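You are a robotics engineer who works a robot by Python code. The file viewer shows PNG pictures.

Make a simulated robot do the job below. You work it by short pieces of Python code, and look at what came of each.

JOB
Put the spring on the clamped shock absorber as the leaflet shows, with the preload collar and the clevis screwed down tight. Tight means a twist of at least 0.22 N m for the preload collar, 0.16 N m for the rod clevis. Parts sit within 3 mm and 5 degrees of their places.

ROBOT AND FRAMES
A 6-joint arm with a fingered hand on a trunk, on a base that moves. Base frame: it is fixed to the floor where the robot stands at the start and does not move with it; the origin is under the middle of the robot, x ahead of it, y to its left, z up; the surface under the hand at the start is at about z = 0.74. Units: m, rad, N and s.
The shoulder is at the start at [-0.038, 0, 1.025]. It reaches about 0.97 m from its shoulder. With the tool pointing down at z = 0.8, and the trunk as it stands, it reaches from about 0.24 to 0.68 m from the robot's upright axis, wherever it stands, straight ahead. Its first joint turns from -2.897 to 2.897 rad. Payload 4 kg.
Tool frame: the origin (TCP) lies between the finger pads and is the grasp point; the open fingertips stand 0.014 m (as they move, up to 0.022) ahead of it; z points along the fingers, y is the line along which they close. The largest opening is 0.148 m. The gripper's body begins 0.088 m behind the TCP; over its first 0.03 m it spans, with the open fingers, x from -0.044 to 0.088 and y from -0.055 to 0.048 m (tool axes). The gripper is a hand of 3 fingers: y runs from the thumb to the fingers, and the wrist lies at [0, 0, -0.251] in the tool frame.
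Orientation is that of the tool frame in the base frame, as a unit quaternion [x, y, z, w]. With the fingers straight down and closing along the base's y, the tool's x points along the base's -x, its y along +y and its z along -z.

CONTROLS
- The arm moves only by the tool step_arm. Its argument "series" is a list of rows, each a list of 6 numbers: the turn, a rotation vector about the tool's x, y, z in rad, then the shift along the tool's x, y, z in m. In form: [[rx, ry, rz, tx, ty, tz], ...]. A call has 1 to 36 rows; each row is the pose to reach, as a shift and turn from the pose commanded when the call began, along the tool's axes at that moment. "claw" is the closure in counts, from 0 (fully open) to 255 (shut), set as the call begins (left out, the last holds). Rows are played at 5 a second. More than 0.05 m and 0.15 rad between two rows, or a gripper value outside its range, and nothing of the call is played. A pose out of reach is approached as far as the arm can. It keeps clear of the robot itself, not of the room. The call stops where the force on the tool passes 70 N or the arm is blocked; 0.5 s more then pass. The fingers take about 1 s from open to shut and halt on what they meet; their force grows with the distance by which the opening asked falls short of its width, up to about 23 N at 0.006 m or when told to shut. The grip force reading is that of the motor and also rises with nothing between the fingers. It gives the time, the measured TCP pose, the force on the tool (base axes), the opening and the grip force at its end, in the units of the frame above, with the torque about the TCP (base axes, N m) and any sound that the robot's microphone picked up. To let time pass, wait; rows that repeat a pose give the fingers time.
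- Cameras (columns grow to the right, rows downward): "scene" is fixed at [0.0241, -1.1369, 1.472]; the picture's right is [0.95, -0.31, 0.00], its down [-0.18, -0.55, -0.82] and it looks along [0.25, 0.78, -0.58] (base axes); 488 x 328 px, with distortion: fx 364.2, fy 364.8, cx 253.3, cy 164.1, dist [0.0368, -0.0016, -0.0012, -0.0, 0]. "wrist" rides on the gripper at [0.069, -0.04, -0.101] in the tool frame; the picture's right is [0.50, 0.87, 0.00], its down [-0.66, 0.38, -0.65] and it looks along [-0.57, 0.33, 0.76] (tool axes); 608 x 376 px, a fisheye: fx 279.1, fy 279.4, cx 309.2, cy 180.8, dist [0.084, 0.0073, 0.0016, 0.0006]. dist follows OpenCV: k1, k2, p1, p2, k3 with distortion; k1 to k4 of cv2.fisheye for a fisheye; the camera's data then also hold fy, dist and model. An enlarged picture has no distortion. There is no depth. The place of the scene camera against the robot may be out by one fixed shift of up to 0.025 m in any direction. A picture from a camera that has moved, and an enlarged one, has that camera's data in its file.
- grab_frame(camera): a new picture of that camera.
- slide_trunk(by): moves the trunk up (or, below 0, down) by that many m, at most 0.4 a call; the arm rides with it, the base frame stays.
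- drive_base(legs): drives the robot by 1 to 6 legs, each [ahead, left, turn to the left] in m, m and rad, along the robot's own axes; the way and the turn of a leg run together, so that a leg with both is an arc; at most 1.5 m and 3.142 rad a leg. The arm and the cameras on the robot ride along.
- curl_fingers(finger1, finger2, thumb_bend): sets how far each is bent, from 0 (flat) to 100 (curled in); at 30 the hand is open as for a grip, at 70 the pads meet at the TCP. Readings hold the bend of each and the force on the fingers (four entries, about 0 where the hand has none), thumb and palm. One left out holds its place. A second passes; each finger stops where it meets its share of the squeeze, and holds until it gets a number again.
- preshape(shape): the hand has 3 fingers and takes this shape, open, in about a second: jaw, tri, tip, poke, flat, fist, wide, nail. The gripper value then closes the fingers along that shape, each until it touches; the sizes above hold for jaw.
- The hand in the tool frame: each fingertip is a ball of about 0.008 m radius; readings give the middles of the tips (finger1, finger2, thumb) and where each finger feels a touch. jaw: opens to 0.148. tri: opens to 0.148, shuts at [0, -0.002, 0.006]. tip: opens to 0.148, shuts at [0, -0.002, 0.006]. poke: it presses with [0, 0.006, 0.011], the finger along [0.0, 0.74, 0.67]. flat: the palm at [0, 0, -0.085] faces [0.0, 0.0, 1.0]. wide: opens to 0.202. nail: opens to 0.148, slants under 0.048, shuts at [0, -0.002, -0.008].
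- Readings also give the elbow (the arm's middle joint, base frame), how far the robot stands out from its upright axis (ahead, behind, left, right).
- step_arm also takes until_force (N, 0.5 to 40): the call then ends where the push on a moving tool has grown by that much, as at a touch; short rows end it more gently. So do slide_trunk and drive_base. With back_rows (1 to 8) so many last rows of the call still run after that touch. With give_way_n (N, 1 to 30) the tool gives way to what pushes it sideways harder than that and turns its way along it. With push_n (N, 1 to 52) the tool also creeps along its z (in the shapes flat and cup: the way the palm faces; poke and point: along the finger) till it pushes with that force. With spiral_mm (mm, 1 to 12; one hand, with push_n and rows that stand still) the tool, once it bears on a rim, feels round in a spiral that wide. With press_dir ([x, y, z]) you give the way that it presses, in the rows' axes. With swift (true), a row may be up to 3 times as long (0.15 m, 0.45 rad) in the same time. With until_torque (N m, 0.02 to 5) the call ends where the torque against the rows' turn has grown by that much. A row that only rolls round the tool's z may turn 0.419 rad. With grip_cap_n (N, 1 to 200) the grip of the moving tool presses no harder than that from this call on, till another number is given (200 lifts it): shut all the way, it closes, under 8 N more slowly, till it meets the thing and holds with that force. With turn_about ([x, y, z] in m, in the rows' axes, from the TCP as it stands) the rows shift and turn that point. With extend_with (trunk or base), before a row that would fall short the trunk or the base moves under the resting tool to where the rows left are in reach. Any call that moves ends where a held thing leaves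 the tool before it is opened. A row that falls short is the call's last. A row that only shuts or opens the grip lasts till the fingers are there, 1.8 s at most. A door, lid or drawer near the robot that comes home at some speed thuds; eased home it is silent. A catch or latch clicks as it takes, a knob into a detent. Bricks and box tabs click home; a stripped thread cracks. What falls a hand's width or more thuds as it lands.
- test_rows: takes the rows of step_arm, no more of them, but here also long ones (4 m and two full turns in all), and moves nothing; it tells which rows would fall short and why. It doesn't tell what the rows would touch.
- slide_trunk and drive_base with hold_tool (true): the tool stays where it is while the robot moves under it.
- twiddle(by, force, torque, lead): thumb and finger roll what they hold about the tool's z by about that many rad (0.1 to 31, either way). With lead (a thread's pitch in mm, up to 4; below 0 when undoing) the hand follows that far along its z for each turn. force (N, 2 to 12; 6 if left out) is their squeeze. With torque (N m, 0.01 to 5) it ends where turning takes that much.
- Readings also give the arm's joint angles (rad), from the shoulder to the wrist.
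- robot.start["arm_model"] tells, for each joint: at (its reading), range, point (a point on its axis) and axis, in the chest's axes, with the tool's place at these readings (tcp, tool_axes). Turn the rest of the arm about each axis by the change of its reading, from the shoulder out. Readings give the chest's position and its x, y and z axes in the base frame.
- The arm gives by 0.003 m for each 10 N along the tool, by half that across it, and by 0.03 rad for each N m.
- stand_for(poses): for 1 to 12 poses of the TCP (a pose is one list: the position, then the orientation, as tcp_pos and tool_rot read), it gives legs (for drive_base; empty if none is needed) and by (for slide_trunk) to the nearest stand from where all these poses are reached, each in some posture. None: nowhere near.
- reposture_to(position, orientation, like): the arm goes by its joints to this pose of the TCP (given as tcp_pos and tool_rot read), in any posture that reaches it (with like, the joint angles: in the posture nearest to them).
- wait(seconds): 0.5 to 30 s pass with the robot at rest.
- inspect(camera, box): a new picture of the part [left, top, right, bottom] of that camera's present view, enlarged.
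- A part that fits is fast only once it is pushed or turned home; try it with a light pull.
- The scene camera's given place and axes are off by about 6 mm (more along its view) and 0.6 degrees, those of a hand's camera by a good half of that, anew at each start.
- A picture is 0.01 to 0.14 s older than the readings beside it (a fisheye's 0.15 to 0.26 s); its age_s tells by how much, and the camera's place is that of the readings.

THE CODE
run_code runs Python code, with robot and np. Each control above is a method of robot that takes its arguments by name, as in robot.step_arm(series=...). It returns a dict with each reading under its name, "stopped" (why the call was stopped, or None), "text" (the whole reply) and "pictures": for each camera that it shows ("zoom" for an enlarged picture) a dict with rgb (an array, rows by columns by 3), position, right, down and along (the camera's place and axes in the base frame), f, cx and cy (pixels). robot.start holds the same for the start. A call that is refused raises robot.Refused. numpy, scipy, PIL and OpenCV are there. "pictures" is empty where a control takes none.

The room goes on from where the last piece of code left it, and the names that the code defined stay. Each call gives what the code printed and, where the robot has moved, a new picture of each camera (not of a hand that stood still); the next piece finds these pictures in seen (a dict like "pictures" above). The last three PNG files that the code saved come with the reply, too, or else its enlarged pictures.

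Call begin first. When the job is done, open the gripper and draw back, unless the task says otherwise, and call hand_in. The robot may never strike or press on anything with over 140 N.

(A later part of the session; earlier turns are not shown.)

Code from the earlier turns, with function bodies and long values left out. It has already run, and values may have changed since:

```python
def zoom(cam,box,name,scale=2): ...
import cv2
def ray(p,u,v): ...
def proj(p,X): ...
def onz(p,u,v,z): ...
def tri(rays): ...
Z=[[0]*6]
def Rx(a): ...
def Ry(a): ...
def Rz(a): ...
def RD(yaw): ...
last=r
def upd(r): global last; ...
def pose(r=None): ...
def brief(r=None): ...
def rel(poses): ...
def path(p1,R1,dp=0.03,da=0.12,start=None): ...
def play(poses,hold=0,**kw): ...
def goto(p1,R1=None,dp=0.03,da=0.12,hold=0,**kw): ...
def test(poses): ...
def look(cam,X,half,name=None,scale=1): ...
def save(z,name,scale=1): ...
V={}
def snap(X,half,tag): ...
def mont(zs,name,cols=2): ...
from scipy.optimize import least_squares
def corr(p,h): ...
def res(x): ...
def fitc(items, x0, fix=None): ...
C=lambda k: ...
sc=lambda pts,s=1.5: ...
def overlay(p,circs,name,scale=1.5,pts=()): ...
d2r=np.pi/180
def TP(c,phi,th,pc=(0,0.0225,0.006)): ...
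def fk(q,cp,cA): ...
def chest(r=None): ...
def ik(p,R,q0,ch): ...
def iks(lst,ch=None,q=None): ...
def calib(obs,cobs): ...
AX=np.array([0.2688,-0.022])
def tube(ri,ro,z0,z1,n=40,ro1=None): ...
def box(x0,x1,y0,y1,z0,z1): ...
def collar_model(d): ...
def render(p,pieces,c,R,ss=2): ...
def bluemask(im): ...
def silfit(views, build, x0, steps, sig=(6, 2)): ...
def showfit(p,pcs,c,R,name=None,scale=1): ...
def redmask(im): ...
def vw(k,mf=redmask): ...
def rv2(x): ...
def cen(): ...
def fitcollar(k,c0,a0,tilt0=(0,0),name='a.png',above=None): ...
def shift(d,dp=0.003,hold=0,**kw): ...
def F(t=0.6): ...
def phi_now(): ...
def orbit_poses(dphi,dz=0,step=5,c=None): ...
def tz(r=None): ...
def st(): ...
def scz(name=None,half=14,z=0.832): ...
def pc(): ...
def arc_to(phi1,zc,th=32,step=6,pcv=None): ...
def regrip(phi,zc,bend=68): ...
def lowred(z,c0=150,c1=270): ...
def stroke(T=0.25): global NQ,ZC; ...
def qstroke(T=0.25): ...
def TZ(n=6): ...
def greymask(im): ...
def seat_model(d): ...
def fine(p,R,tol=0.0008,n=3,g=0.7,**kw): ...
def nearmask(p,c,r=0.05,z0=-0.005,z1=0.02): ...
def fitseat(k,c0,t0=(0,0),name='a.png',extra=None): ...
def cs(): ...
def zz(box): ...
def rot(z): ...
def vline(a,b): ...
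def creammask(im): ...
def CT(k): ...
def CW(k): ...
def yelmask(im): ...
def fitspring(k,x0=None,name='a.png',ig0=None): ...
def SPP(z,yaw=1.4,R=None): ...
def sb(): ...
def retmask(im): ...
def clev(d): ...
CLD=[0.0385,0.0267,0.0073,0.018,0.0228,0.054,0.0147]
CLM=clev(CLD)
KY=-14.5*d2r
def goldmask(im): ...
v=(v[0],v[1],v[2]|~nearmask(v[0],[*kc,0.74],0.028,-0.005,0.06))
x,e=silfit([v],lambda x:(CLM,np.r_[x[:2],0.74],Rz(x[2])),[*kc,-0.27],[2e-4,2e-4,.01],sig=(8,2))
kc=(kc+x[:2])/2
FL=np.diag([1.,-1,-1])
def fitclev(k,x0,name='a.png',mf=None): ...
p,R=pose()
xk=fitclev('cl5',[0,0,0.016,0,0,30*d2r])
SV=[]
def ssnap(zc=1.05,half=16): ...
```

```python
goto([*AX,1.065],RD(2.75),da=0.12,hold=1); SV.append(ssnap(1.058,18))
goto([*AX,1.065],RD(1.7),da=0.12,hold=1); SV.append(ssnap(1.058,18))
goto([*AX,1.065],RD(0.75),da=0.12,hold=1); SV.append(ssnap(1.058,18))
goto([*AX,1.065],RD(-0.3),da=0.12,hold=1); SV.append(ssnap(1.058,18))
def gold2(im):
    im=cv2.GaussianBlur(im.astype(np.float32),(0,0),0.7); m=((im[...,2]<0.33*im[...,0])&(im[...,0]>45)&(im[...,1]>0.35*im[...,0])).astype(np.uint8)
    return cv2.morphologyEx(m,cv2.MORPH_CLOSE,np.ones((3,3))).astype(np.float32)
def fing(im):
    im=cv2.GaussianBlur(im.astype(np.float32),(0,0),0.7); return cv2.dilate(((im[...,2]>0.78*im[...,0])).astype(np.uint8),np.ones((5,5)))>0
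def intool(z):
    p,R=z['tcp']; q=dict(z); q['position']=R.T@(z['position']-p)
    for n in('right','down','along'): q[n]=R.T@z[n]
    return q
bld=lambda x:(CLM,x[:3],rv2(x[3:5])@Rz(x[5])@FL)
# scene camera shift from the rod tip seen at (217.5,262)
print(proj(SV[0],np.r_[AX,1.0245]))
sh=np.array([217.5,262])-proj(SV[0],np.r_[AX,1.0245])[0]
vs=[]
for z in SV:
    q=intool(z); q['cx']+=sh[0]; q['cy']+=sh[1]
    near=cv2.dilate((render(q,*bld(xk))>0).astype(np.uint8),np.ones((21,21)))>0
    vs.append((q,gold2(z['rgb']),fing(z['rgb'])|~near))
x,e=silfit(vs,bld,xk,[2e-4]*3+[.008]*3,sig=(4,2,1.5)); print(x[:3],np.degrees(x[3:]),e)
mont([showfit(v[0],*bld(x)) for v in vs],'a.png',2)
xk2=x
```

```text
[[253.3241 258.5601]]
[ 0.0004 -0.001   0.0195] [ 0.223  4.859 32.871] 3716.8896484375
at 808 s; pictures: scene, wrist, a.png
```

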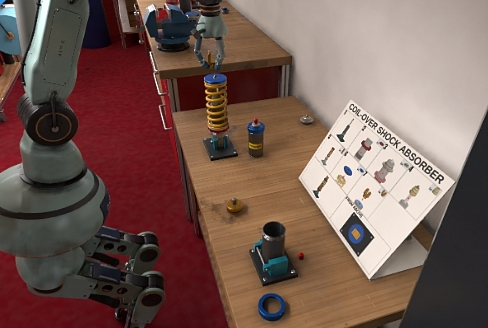

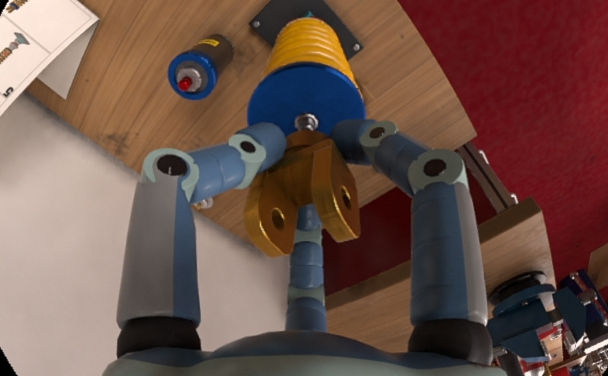

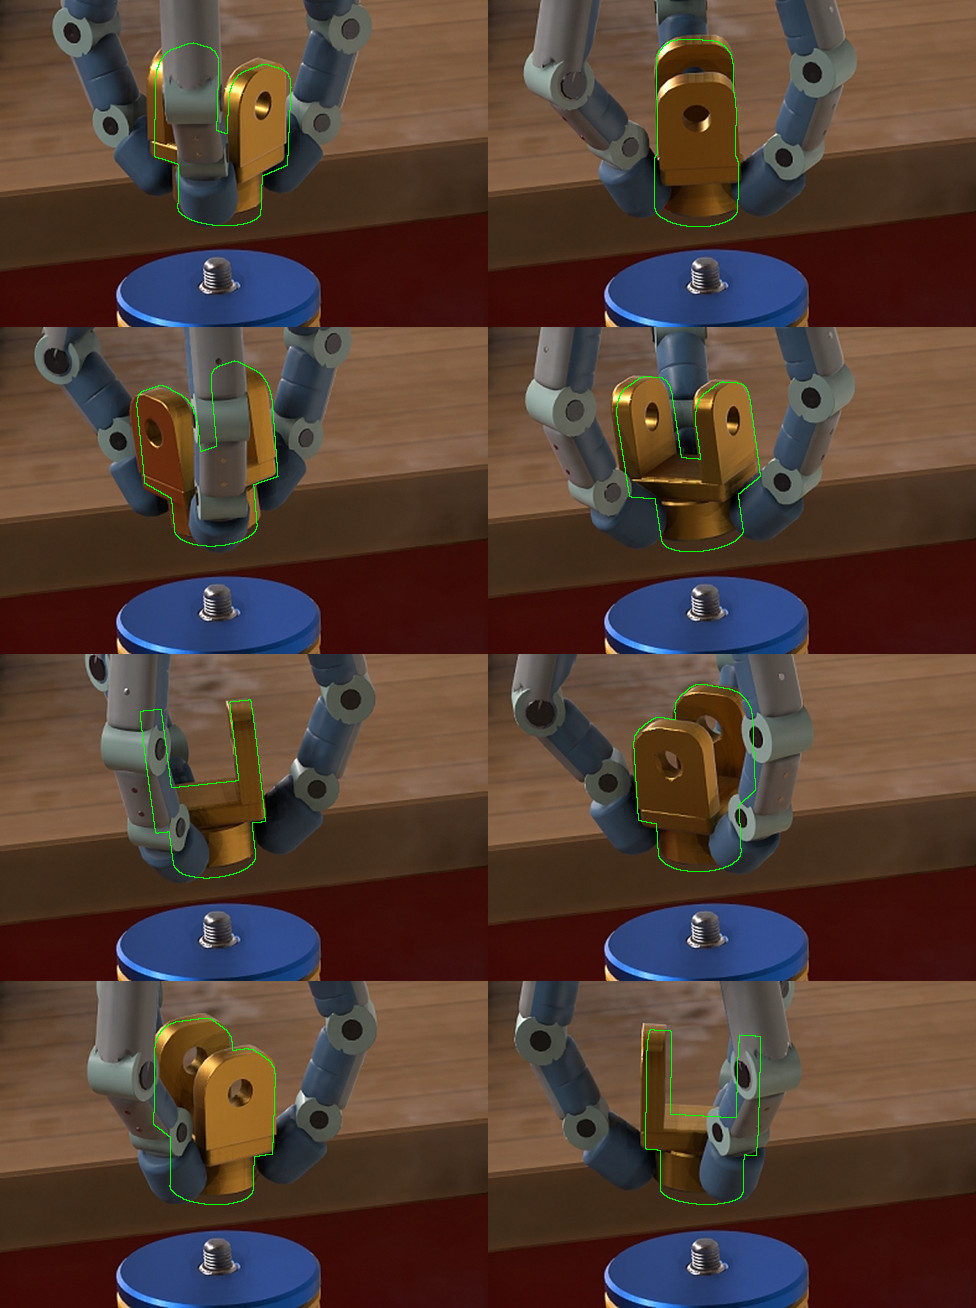

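```python
from scipy.ndimage import map_coordinates
def refine(z,a,b,w=3):
    im=z['rgb'].astype(float); g=cv2.GaussianBlur(im,(0,0),0.6)
    a=np.array(a,float);b=np.array(b,float); d=(b-a)/np.linalg.norm(b-a); n=np.array([d[1],-d[0]]); best=None
    t=np.linspace(0,1,60)[:,None]
    for s0 in np.arange(-w,w+.01,0.15):
        for s1 in np.arange(-w,w+.01,0.15):
            P=(a+n*s0)*(1-t)+(b+n*s1)*t
            v=np.sum([ (map_coordinates(g[...,c],(P+n*0.8).T[::-1],order=1)-map_coordinates(g[...,c],(P-n*0.8).T[::-1],order=1))**2 for c in range(3)],0)
            sc0=np.sum(v**0.35)
            if best is None or sc0>best[0]: best=(sc0,a+n*s0,b+n*s1)
    return best[1],best[2]
segs={0:[((285,85),(284,145)),((148,80),(150,140))],1:[((168,100),(172,180)),((250,100),(253,165))],2:[((131,85),(140,145)),((268,75),(275,135))],3:[((124,80),(134,140)),((262,80),(268,130))],
4:[((252,62),(265,160)),((230,68),(237,120))],5:[((146,90),(151,160))],6:[((274,90),(274,160)),((154,60),(154,120))],7:[((154,55),(153,160)),((178,60),(176,120))]}
Ls=[];ims=[]
for i,ss in segs.items():
    im=SV[i]['rgb'].astype(np.uint8).copy()
    for a,b in ss:
        a,b=refine(SV[i],a,b,2.5); Ls.append((i,a,b)); print(i,round(np.degrees(np.arctan2(b[0]-a[0],b[1]-a[1])),2),end='; ')
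        cv2.line(im,tuple(np.round(a).astype(int)),tuple(np.round(b).astype(int)),(0,255,0),1)
    ims.append(dict(rgb=im[:250,80:330]))
mont(ims,'a.png',4)
def rs(x):
    e=[]
    for i,a,b in Ls:
        q=intool(corr(SV[i],np.r_[0,0,0,0,0,x[2]])|{'tcp':SV[i]['tcp']}); n=np.cross(ray(q,*a)[1],ray(q,*b)[1]); n/=np.linalg.norm(n)
        e.append(n@rv2(x[:2])[:,2])
    return np.r_[np.degrees(e),x[2]*50]
s=least_squares(rs,[0,0,0],loss='soft_l1',f_scale=0.5); print(np.degrees(s.x),np.round(s.fun,1)); kt=s.x[:2]
```

```text
0 0.05; 0 1.77; 1 3.83; 1 3.83; 2 8.81; 2 8.08; 3 9.32; 3 6.33; 4 7.64; 4 2.6; 5 4.58; 6 0.0; 6 0.0; 7 -1.94; 7 -0.19; [-2.1999  3.8039  0.1453] [ 0.8  1.  -0.2  0.7  0.5  1.3  0.8 -0.9  0.2 -5.  -2.  -0.5 -1.8 -1.5  0.4  0.1]
at 808 s; pictures: a.png
```

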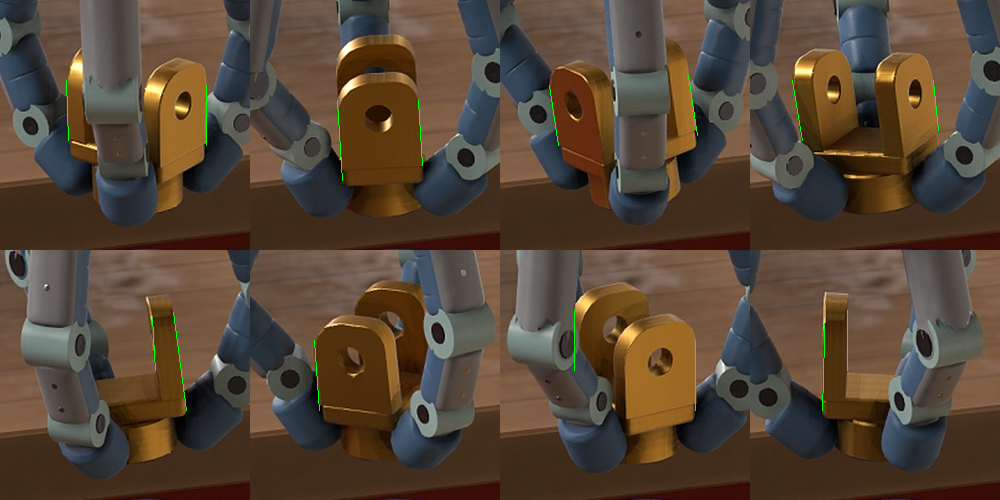

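```python
p,R=pose(); snap(p+[0,0,0.01],75,'cl6'); q=CT('cl6')
b2=lambda x:(CLM,x[:3],rv2(kt)@Rz(x[3])@FL)
near=cv2.dilate((render(q,*b2(np.r_[xk[:3],xk[5]]))>0).astype(np.uint8),np.ones((31,31)))>0
for k in ('cl5','cl6'):
    q=CT(k); near=cv2.dilate((render(q,*b2(np.r_[xk[:3],xk[5]]))>0).astype(np.uint8),np.ones((31,31)))>0
    x,e=silfit([(q,goldmask(q['rgb']),bluemask(q['rgb'])|~near)],b2,np.r_[xk[:3],xk[5]],[2e-4]*3+[.008],sig=(8,4,2)); print(x[:3],np.degrees(x[3]),e)
showfit(q,*b2(x),'a.png')
KB=np.array([-0.0003,0.0008,0.0155]); KR=rv2(kt)@Rz(32.5*d2r)@FL   # clevis frame in tool
def KP(z,az):
    R=Rz(az*d2r)@KR.T
    return np.r_[AX,z]-R@KB,R
def kb(): p,R=pose(); return p+R@KB
def kaz(): M=pose()[1]@KR; return np.degrees(np.arctan2(M[1,0],M[0,0])), np.degrees(np.arccos(M[2,2]))
print(kaz())
```

```text
[-0.0019  0.0005  0.0172] 32.68639320193459 1799.382568359375
[0.0005 0.0009 0.0158] 31.68434816792235 3626.55224609375
(np.float64(164.63249101000594), np.float64(4.543223735089092))
at 809 s; pictures: scene, wrist, a.png
```

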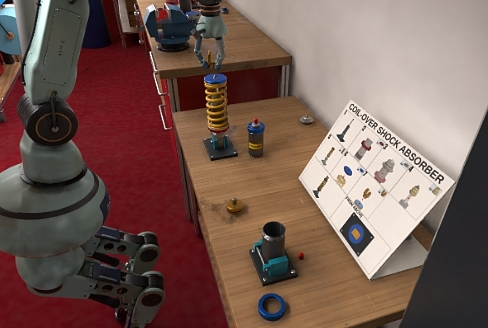

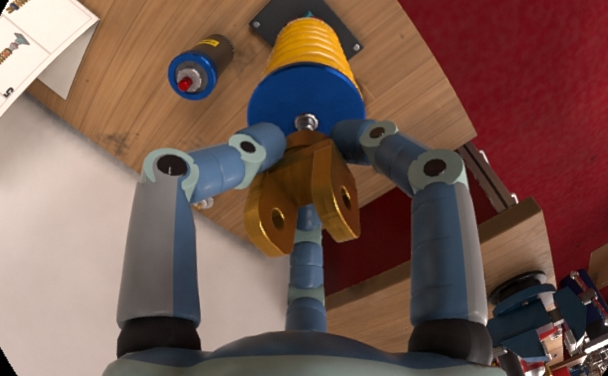

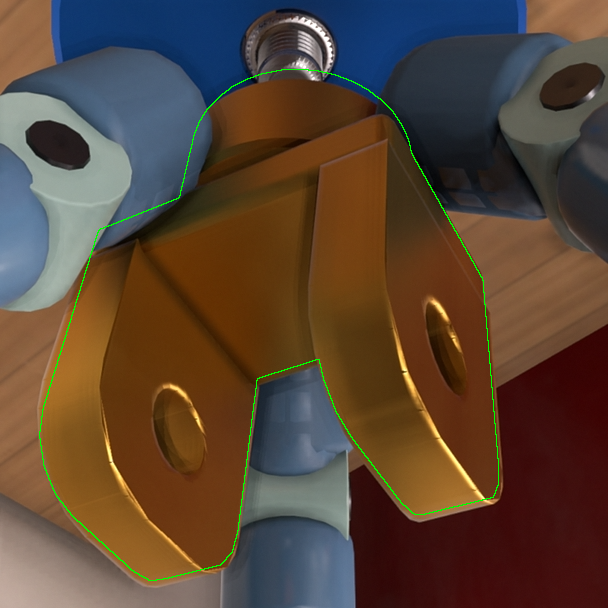

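```python
KB=np.array([-0.0005,0.0008,0.0148])
goto(*KP(1.048,122),da=0.12); goto(*KP(1.045,80),da=0.1,hold=1)
goto(*KP(1.032,80),dp=0.004,until_force=2,hold=1); fine(*KP(1.031,80)); brief(); print(kb(),kaz())
snap([*AX,1.03],45,'k1'); save(V['k1'],'a.png',1.5)
kS=ssnap(1.04,14); save(kS,'b.png',2)
```

```text
t815 p [ 0.2675 -0.0207  1.0463] z [-0.0128 -0.0803 -0.9967] yaw 1.176 F [0.3, -0.8, -0.8] T [-0.01, -0.01, 0.01] w 0.0289 ff [8.3, 9.8, 0.0, 0.0, 9.1, 0.0] j [-0.39  0.18  0.    1.5  -0.14  1.32  0.02]  
   > touch: [[0.0139, 0.0083, 0.0047], [-0.0154, 0.0095, 0.005], [0.0005, -0.0149, 0.0045]]
[ 0.2682 -0.022   1.0315] (np.float64(80.0199091950371), np.float64(0.2985122354565216))
at 816 s; pictures: scene, wrist, a.png, b.png
```

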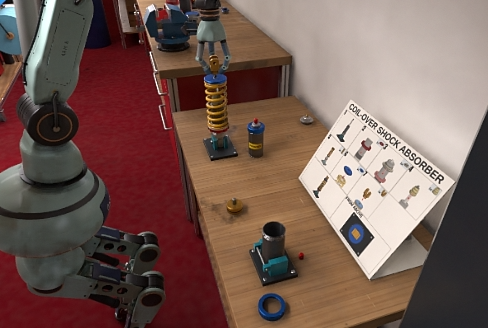

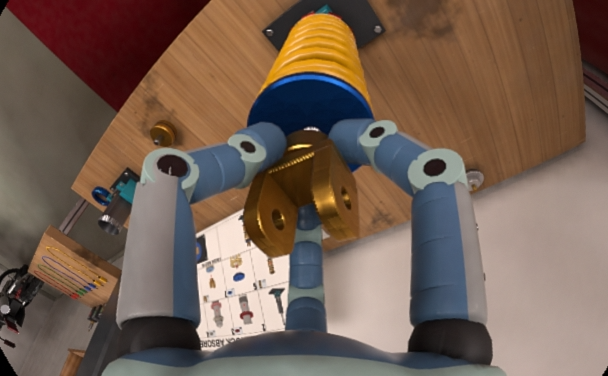

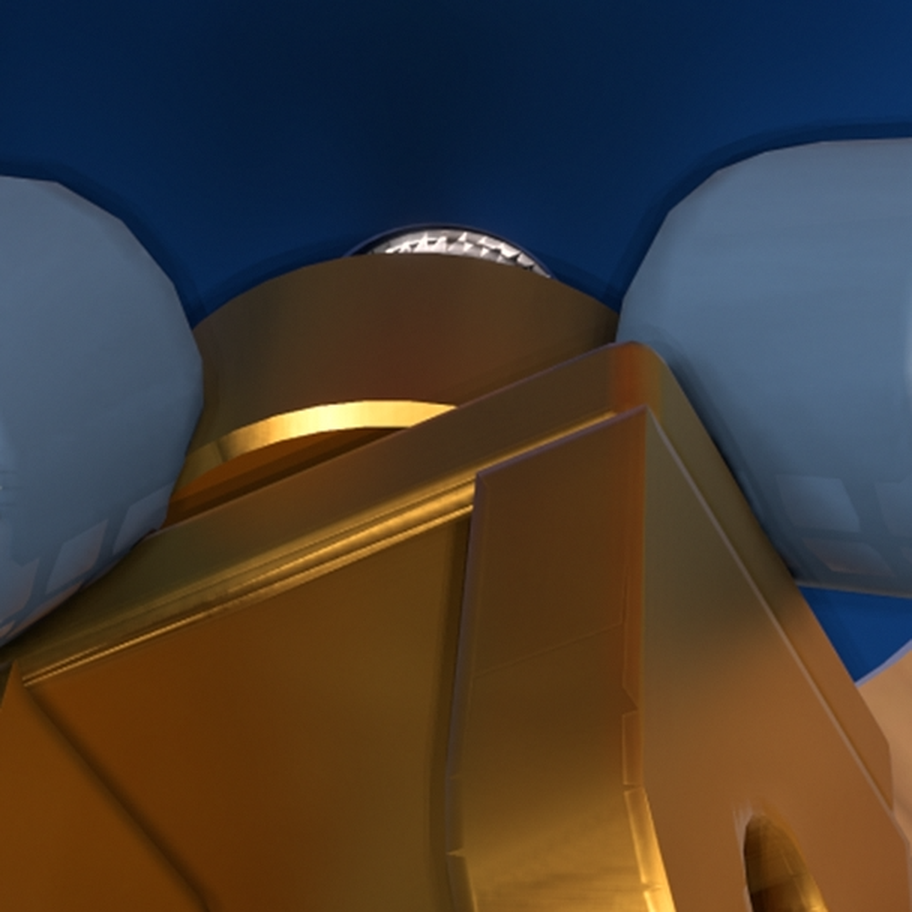

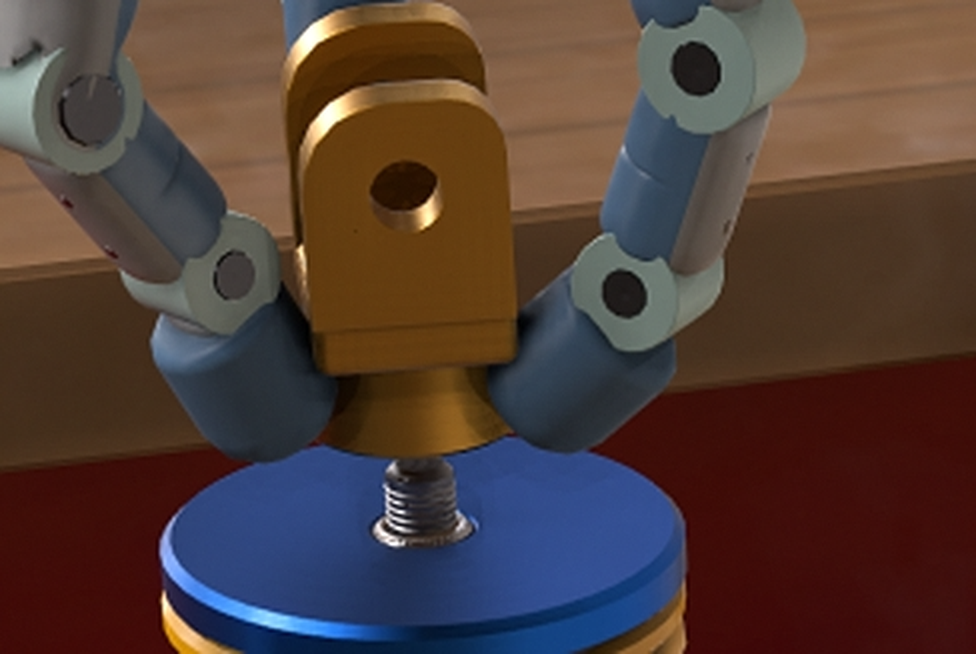

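```python
q=CW('k1')
for zb in (1.031,1.0325):
    print(fitc([(q,sc([(195,325),(260,283),(340,258),(415,252),(500,262),(560,281),(615,310)]))],[*AX,zb,0.0145],{2:zb,3:0.0143}))
print(fitc([(q,sc([(350,254),(390,231),(440,224),(490,233),(530,254),(552,277)]))],[*AX,1.015,0.0078],{2:1.015,3:0.0079}))
```

```text
(array([ 0.2682, -0.0218,  1.031 ,  0.0143]), array([ 0.4,  0. , -0.2, -0.3, -0.1,  0.1,  0.4]))
(array([ 0.2675, -0.0211,  1.0325,  0.0143]), array([ 0.3,  0. , -0.2, -0.3, -0.1,  0.1,  0.3]))
(array([ 0.2701, -0.0231,  1.015 ,  0.0079]), array([-0.1,  0. ,  0.1,  0. ,  0. , -0.1]))
at 816 s; pictures: none, as the robot has not moved
```

```python
r=shift([0.0002,0,-0.016],0.0008,until_force=2.5); brief(); print(kb(),F())
for i in range(5):
    f=F()
    if f[2]>2.0: break
    shift([0,0,-0.0008]); print(f,kb())
print(F(),kb(),kaz(),last['finger forces'])
kS=ssnap(1.04,14); save(kS,'b.png',2)
```

```text
t819 p [ 0.268  -0.0203  1.0391] z [-0.0128 -0.0803 -0.9967] yaw 1.176 F [0.4, -0.8, -2.0] T [0.01, -0.01, 0.02] w 0.0287 ff [7.7, 9.9, 0.0, 0.0, 8.5, 0.0] j [-0.38  0.19  0.    1.52 -0.14  1.3   0.03] STOP: stopped in row 13: the force on the tool changed by as much as was asked; the commanded pose now lies on the row's line, as far along as the tool got
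   > touch: [[0.0138, 0.0096, 0.0046], [-0.0153, 0.0095, 0.0057], [0.0, -0.0137, 0.0042]]
   > stopped in row 13: the force on the tool changed by as much as was asked; the commanded pose now lies on the row's line, as far along as the tool got
[ 0.2687 -0.0216  1.0243] [ 0.47 -0.67 -1.07]
[ 0.88 -0.61 -1.29] [ 0.2689 -0.0217  1.0243]
[ 0.43 -0.49  0.26] [ 0.2689 -0.022   1.0242]
[ 0.2  -0.75  2.55] [ 0.2689 -0.0219  1.0242] (np.float64(80.0254461287108), np.float64(0.22046224115362875)) [8.1, 10.3, 0.1, 0.0, 8.9, 0.0]
at 824 s; pictures: scene, wrist, b.png
```

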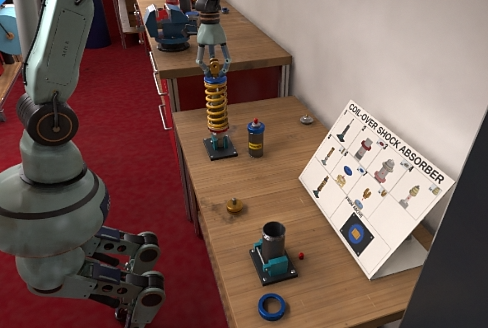

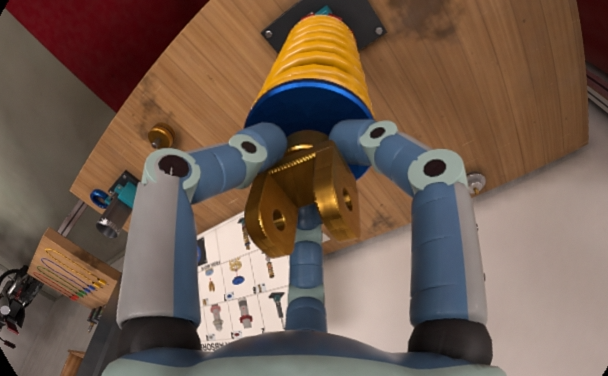

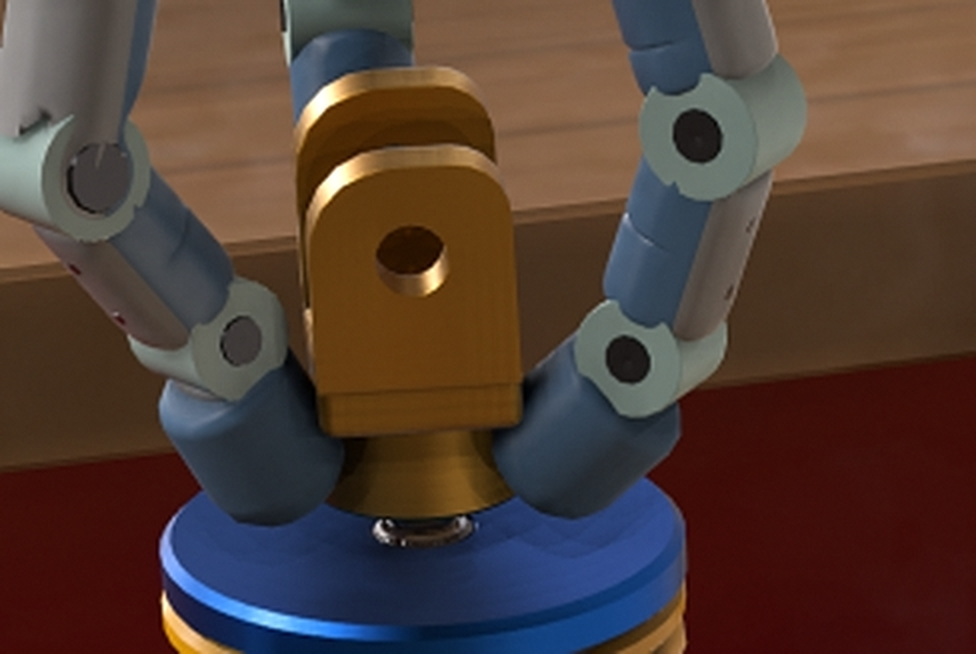

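```python
def sk(): print('az %.1f tilt %.1f'%kaz(),'kb',kb(),'F',last.get('mean force',last['ft_force']),'Tz %.3f'%tz(),'ff',last['finger forces'],'j7 %.2f'%last['joint angles'][6],last['stopped'] or '',[l for l in last['text'].split('\n') if 'sound' in l or 'hear' in l or 'reach' in l])
kshots=[]
for i in range(4):
    r=play(orbit_poses(-39,-0.00016,step=4,c=kb()[:2]),hold=3,until_torque=0.12); sk()
    if r['stopped']: break
    kshots.append(ssnap(1.04,14))
for i in range(5):
    shift([0,0,0.0012]); f=F(); print(f,kb())
    if f[2]<-3: break
mont(kshots,'a.png',2)
```

```text
az 41.0 tilt 0.4 kb [ 0.2675 -0.0214  1.0226] F [-0.76, -2.83, 3.33] Tz 0.034 ff [7.5, 11.2, 0.0, 0.0, 8.8, 0.0] j7 0.67  []
az 2.2 tilt 0.1 kb [ 0.2681 -0.0219  1.0231] F [1.72, 2.28, 2.67] Tz -0.011 ff [8.9, 10.0, 0.0, 0.0, 9.5, 0.0] j7 1.30  []
az -36.9 tilt 0.3 kb [ 0.27   -0.0206  1.0229] F [2.1, 2.47, 2.5] Tz 0.014 ff [8.6, 9.3, 0.0, 0.0, 9.4, 0.1] j7 1.94  []
az -76.1 tilt 0.3 kb [ 0.2684 -0.0224  1.023 ] F [3.21, -0.65, 1.88] Tz 0.053 ff [9.6, 8.9, 0.0, 0.0, 9.1, 0.0] j7 2.62  []
[ 4.09  1.13 -0.81] [ 0.2683 -0.0227  1.0233]
[ 3.69 -0.16 -3.37] [ 0.2703 -0.0216  1.0231]
at 838 s; pictures: scene, wrist, a.png
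```

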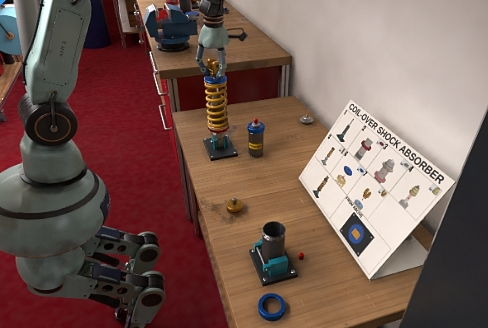

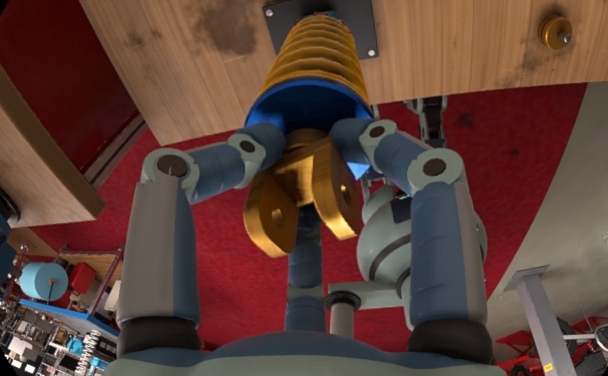

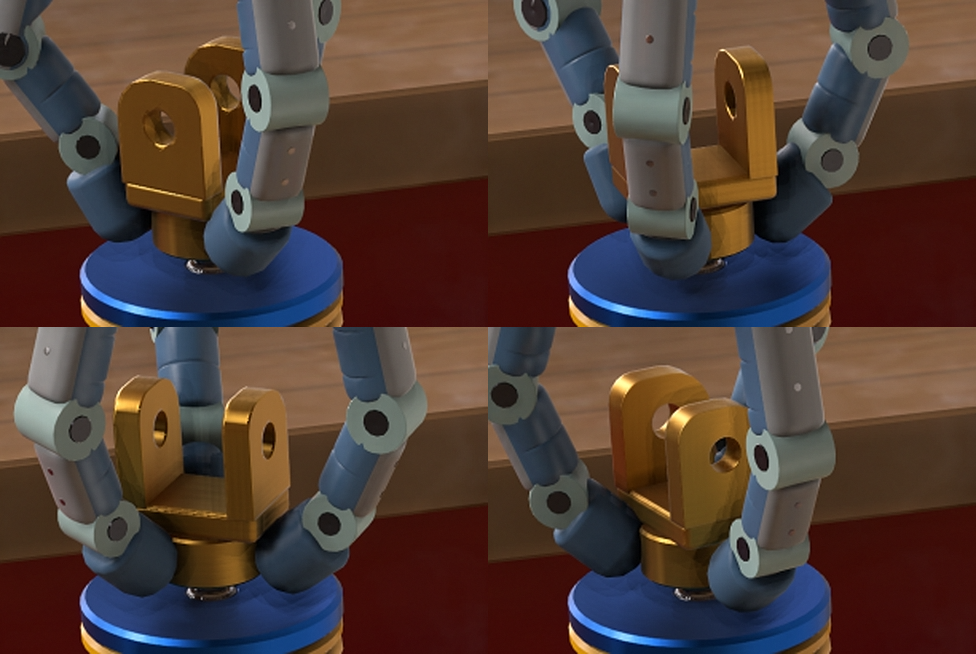

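```python
shift([0.0012,0,0.0006]); print(F(),kb())
for i in range(3):
    f=F()
    if f[2]<-6: break
    shift([0.0002*f[0],0.0002*f[1],0.001]); print(F(),kb())
for i in range(5):
    f=F()
    if f[2]>-1.5: break
    shift([0,0,-0.001])
print(F(),kb())
kS=ssnap(1.04,14); save(kS,'b.png',2)
```

```text
[ 0.59 -0.62 -5.48] [ 0.2708 -0.0215  1.0233]
[-0.94 -0.59 -8.36] [ 0.2693 -0.0211  1.0226]
[ 0.18 -0.01  1.93] [ 0.2692 -0.0213  1.0218]
at 846 s; pictures: scene, wrist, b.png
```

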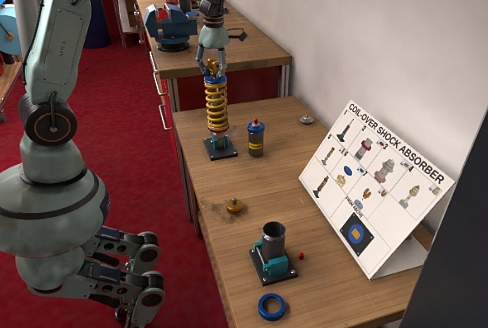

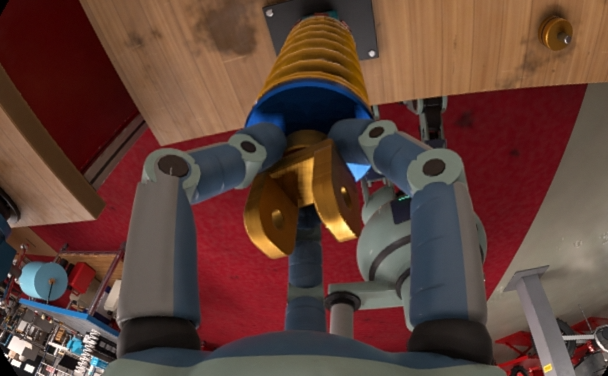

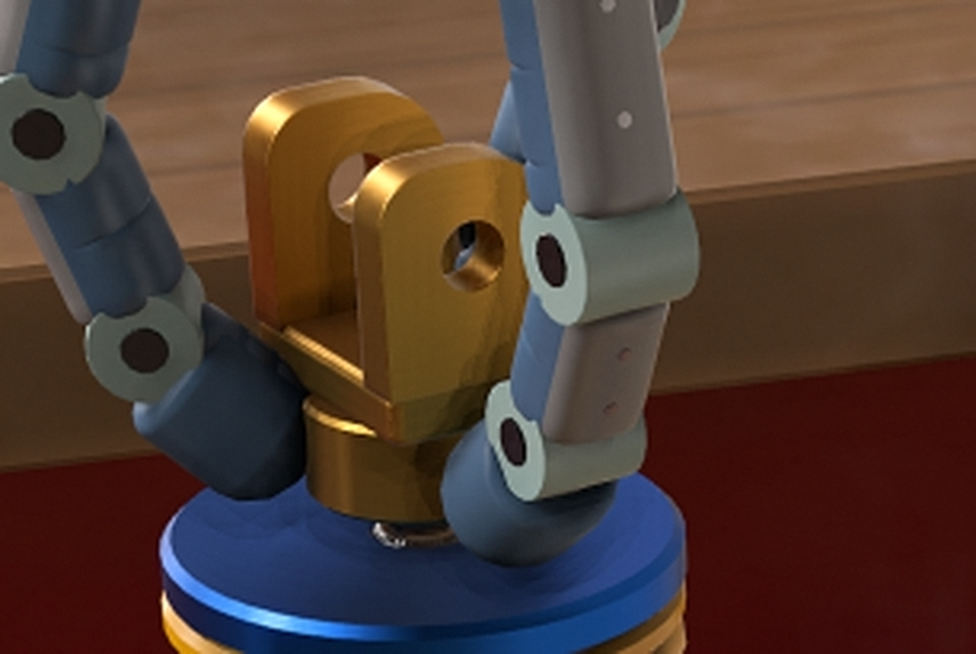

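```python
def yawdeg():
    q=last['joint angles']; R=pose()[1]; y=np.degrees(np.arctan2(R[1,0],-R[0,0])); g=np.degrees(q[6]+1.596+q[0])
    return y+360*np.round((g-y)/360)
def roll_to(y1,z1=None,step=20,hold=1,**kw):
    y0=yawdeg(); p0,Rm=pose(); p1=np.r_[AX,p0[2] if z1 is None else z1]; n=max(1,int(np.ceil(abs(y1-y0)/step)))
    rows=[[0,0,(y1-y0)*d2r*i/n,0,0,0] for i in range(1,n+1)]
    return upd(robot.step_arm(series=rows+[rows[-1]]*hold,**kw))
KA=-76.1; TOT=156.1; ZB=1.0222
def kregrip(y0,cap=10):
    upd(robot.step_arm(series=Z*3,claw=130))
    y=yawdeg(); goto([*AX,ZB+0.019],RD(y*d2r),dp=0.003,da=0.04,hold=1)
    roll_to(y0,step=20)
    goto([*AX,ZB+0.019],RD(y0*d2r),hold=1); fine([*AX,ZB+0.019],RD(y0*d2r),n=2)
    upd(robot.step_arm(series=Z*5,claw=255,grip_cap_n=cap)); brief()
def kturn(dy,step=5,T=0.1,pitch=0.0014):
    global TOT,ZB,KA
    y0=yawdeg(); n=int(np.ceil(dy/step)); done=0
    while done<n:
        m=min(30,n-done); rows=[[0,0,dy/n*d2r*i,0,0,pitch*dy/n*i/360] for i in range(1,m+1)]
        r=upd(robot.step_arm(series=rows+[rows[-1]]*2,until_torque=T)); done+=m
        if r['stopped']: break
    d=yawdeg()-y0; TOT+=d; KA-=d; ZB-=pitch*d/360
    print('turned %.1f total %.1f az %.1f'%(d,TOT,KA%180),'p',pose()[0],'F',last.get('mean force',last['ft_force']),'Tz %.3f'%tz(),last['finger forces'],r['stopped'] or '',[l for l in last['text'].split('\n') if 'sound' in l or 'hear' in l or 'reach' in l])
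    return r
def y_for(): return (-30-KA+94)%60-94
print(y_for())
kregrip(y_for()); a=ssnap(1.04,14)
r=kturn(300); b=ssnap(1.04,14); mont([a,b],'a.png')
```

```text
-73.9
t856 p [ 0.2697 -0.0238  1.0406] z [-0.0044 -0.0008 -1.    ] yaw -1.291 F [-0.1, -0.03, 0.06] T [0.02, -0.01, 0.01] w 0.0323 ff [5.8, 5.1, 0.0, 0.0, 4.7, 0.1] j [-0.34  0.16  0.    1.54 -0.06  1.26 -2.51]  
   > touch: [[0.0136, 0.0072, 0.004], [-0.0161, 0.0102, 0.0027], [0.0032, -0.0188, 0.0033]]
turned 299.9 total 456.0 az 164.0 p [ 0.2694 -0.021   1.0404] F [-1.49, -0.22, -0.92] Tz 0.041 [7.4, 5.8, 0.0, 0.0, 4.8, 0.0]  []
at 870 s; pictures: scene, wrist, a.png
```

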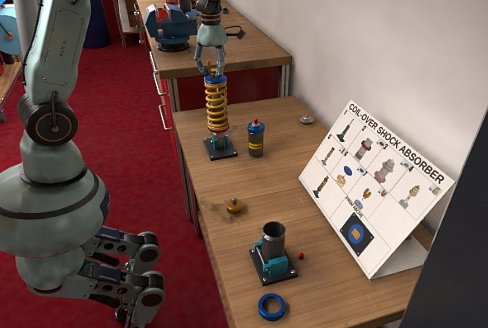

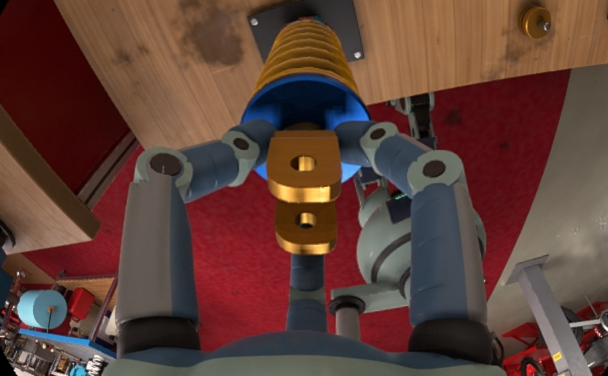

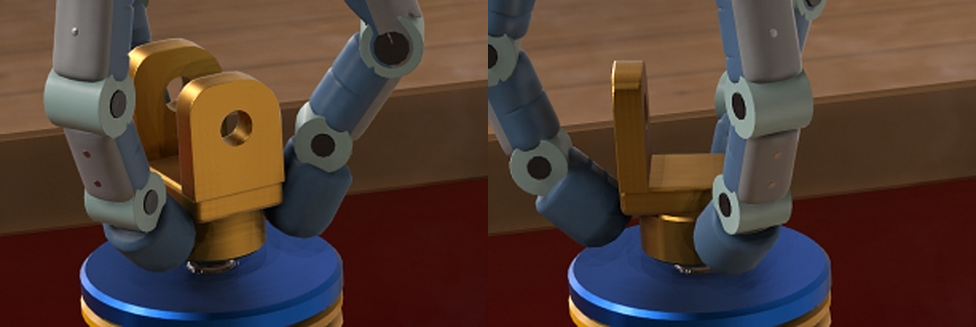

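```python
ks=[]
for i in range(3):
    kregrip(y_for()); r=kturn(300); ks.append(ssnap(1.04,14))
    if r['stopped']: break
mont(ks,'a.png')
```

```text
t882 p [ 0.2694 -0.0221  1.0386] z [ 0.0024 -0.0032 -1.    ] yaw -1.287 F [0.14, -0.09, -0.05] T [-0.01, -0.03, -0.01] w 0.0337 ff [6.2, 6.2, 0.0, 0.0, 4.9, 0.1] j [-0.34  0.16  0.    1.55 -0.07  1.25 -2.5 ]  
   > touch: [[0.0136, 0.0103, 0.0032], [-0.0141, 0.01, 0.0045], [-0.0004, -0.0205, 0.003]]
turned 299.3 total 755.3 az 44.7 p [ 0.2711 -0.0225  1.0387] F [1.5, -0.47, -2.75] Tz 0.030 [10.2, 8.7, 0.1, 0.0, 5.7, 0.0]  []
t907 p [ 0.2695 -0.0214  1.039 ] z [-0.0028  0.0004 -1.    ] yaw -1.297 F [-0.58, -0.18, -0.01] T [0.01, 0.0, 0.0] w 0.0332 ff [5.5, 5.3, 0.0, 0.0, 4.7, 0.0] j [-0.34  0.17  0.    1.55 -0.07  1.25 -2.51]  
   > touch: [[0.0167, 0.0107, 0.0037], [-0.0147, 0.0066, 0.0032], [-0.002, -0.0182, 0.0027]]
turned 300.0 total 1055.2 az 104.8 p [ 0.2687 -0.0224  1.0359] F [0.65, -2.6, -0.08] Tz 0.041 [5.9, 9.3, 0.0, 0.0, 8.9, 0.1]  []
t931 p [ 0.2676 -0.0205  1.0361] z [ 0.  0. -1.] yaw -1.303 F [0.06, 0.41, -0.14] T [-0.02, 0.01, -0.03] w 0.0319 ff [5.4, 6.1, 0.1, 0.0, 5.8, 0.0] j [-0.34  0.16  0.    1.56 -0.06  1.24 -2.52]  
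   > touch: [[0.0132, 0.0081, 0.004], [-0.0167, 0.0098, 0.002], [0.0018, -0.0188, 0.0027]]
turned 299.8 total 1355.0 az 165.0 p [ 0.2679 -0.0225  1.034 ] F [-1.44, -0.09, -0.1] Tz 0.049 [6.8, 5.6, 0.0, 0.0, 5.9, 0.0]  []
at 945 s; pictures: scene, wrist, a.png
```

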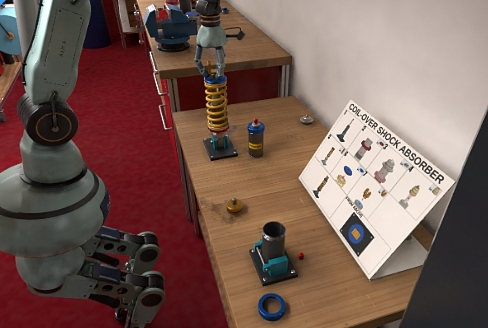

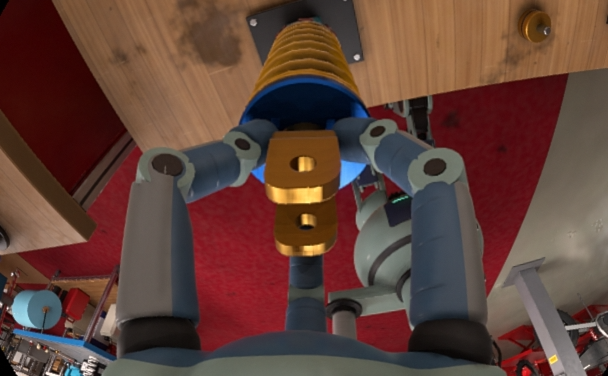

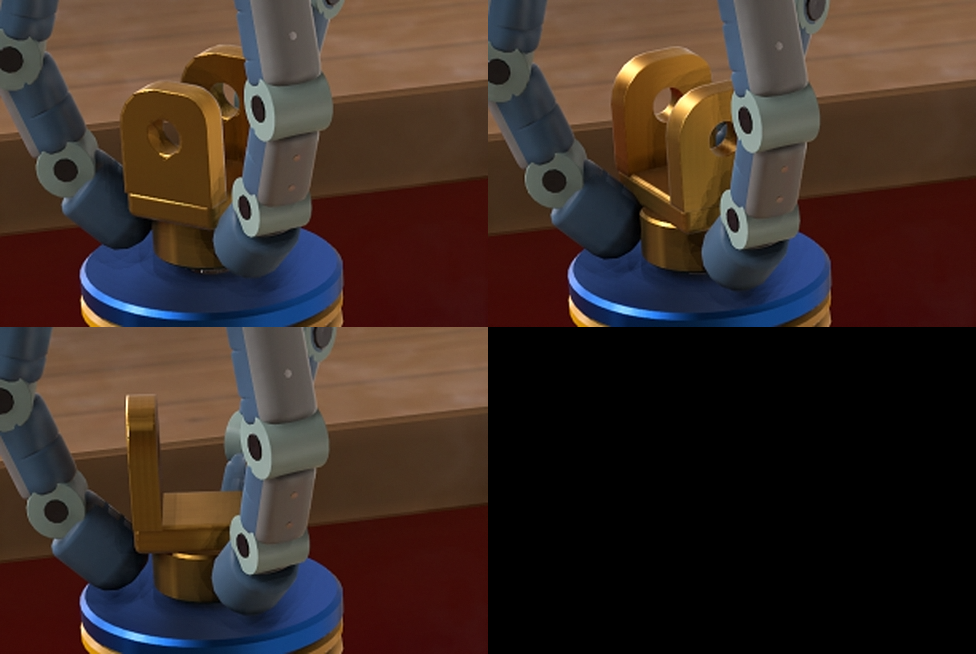

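```python
ZB=1.0175
ks=[]
for i in range(2):
    kregrip(y_for(),cap=13); r=kturn(300,step=3.5,T=0.09,pitch=0.00125); ks.append(ssnap(1.04,14))
    if r['stopped']: break
print(TZ(6))
mont(ks,'a.png')
```

```text
t956 p [ 0.2674 -0.0227  1.0346] z [ 0.0012 -0.0016 -1.    ] yaw -1.311 F [-0.19, 0.06, -0.16] T [0.01, 0.04, 0.01] w 0.0328 ff [11.1, 11.2, 0.0, 0.0, 9.9, 0.0] j [-0.34  0.16  0.    1.56 -0.07  1.24 -2.52]  
   > touch: [[0.0135, 0.0078, 0.0044], [-0.015, 0.0095, 0.0036], [-0.0001, -0.0198, 0.0019]]
turned 300.2 total 1655.2 az 44.8 p [ 0.2699 -0.0211  1.034 ] F [1.84, 1.39, -2.98] Tz 0.060 [11.7, 12.0, 0.0, 0.1, 11.0, 0.0]  []
t986 p [ 0.2682 -0.0208  1.0351] z [-0.0048 -0.0036 -1.    ] yaw -1.300 F [-0.33, -0.32, -0.16] T [0.01, 0.02, 0.01] w 0.033 ff [7.9, 7.8, 0.1, 0.0, 7.6, 0.1] j [-0.34  0.17  0.    1.56 -0.07  1.25 -2.52]  
   > touch: [[0.0168, 0.01, 0.0035], [-0.0154, 0.0073, 0.0028], [-0.0025, -0.0181, 0.0029]]
turned 132.0 total 1787.1 az 92.9 p [ 0.2692 -0.0225  1.0329] F [3.5, -1.6, 0.0] Tz 0.151 [9.1, 12.5, 0.1, 0.0, 10.8, 0.1] stopped in row 9: the torque grew by the amount asked; the commanded pose is now the measured one []
(0.172, array([ 2.39, -0.61,  0.06]))
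at 999 s; pictures: scene, wrist, a.png
```

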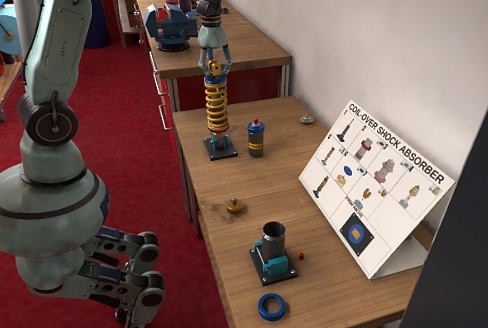

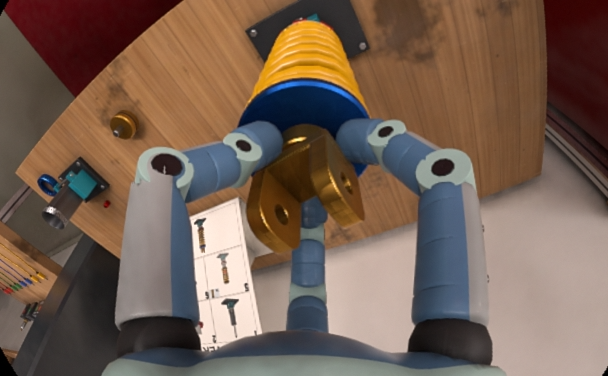

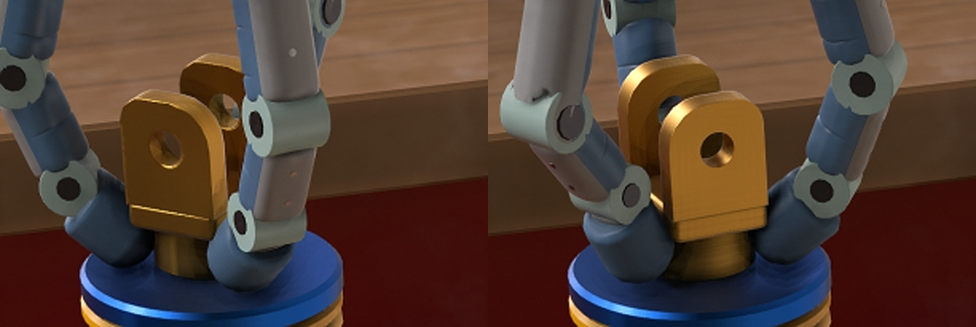

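```python
def kmeas(tag,a0,name=None,half=75):
    snap([*AX,1.045],half,tag); q=CW(tag)
    b=lambda x:(CLM,x[:3],Rz(x[3])); x0=np.r_[AX,1.015,a0*d2r]
    near=cv2.dilate((render(q,*b(x0))>0).astype(np.uint8),np.ones((41,41)))>0
    x,e=silfit([(q,goldmask(q['rgb']),bluemask(q['rgb'])&(q['rgb'][...,0]>0.45*q['rgb'][...,2])|~near)],b,x0,[2e-4]*3+[.008],sig=(8,4,2))
    print('clevis',x[:3],'az %.1f'%np.degrees(x[3]),round(e)); return x,showfit(q,*b(x),name,1.5)
x,_=kmeas('k2',97,'a.png')
upd(robot.step_arm(series=Z*3,claw=255,grip_cap_n=20)); print(TZ(4),last['finger forces'])
for i in range(6):
    kturn(2,step=1,T=1.0); t,f=TZ(5); print(t,f)
    if t>0.225: break
x,_=kmeas('k3',92,'b.png')
```

```text
clevis [ 0.2715 -0.0254  1.0113] az 98.9 6094
(0.187, array([ 1.92, -0.88, -0.08])) [13.4, 19.9, 0.0, 0.0, 17.2, 0.0]
turned 1.8 total 1789.0 az 91.0 p [ 0.2696 -0.0223  1.0332] F [2.64, -1.22, -0.34] Tz 0.160 [12.8, 20.1, 0.0, 0.1, 17.6, 0.1]  []
0.2 [ 2.55 -1.56 -0.22]
turned 2.4 total 1791.3 az 88.7 p [ 0.2695 -0.0224  1.0331] F [2.73, -1.22, -0.37] Tz 0.200 [13.3, 20.6, 0.0, 0.1, 17.8, 0.1]  []
0.218 [ 2.47 -1.48 -0.14]
turned 2.0 total 1793.3 az 86.7 p [ 0.2697 -0.0225  1.0331] F [0.16, -0.44, -0.22] Tz 0.260 [12.9, 19.2, 0.1, 0.1, 17.7, 0.0]  []
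0.234 [-0.25 -0.26  0.01]
clevis [ 0.273  -0.0266  1.0112] az 93.7 6268
at 1014 s; pictures: scene, wrist, a.png, b.png
```

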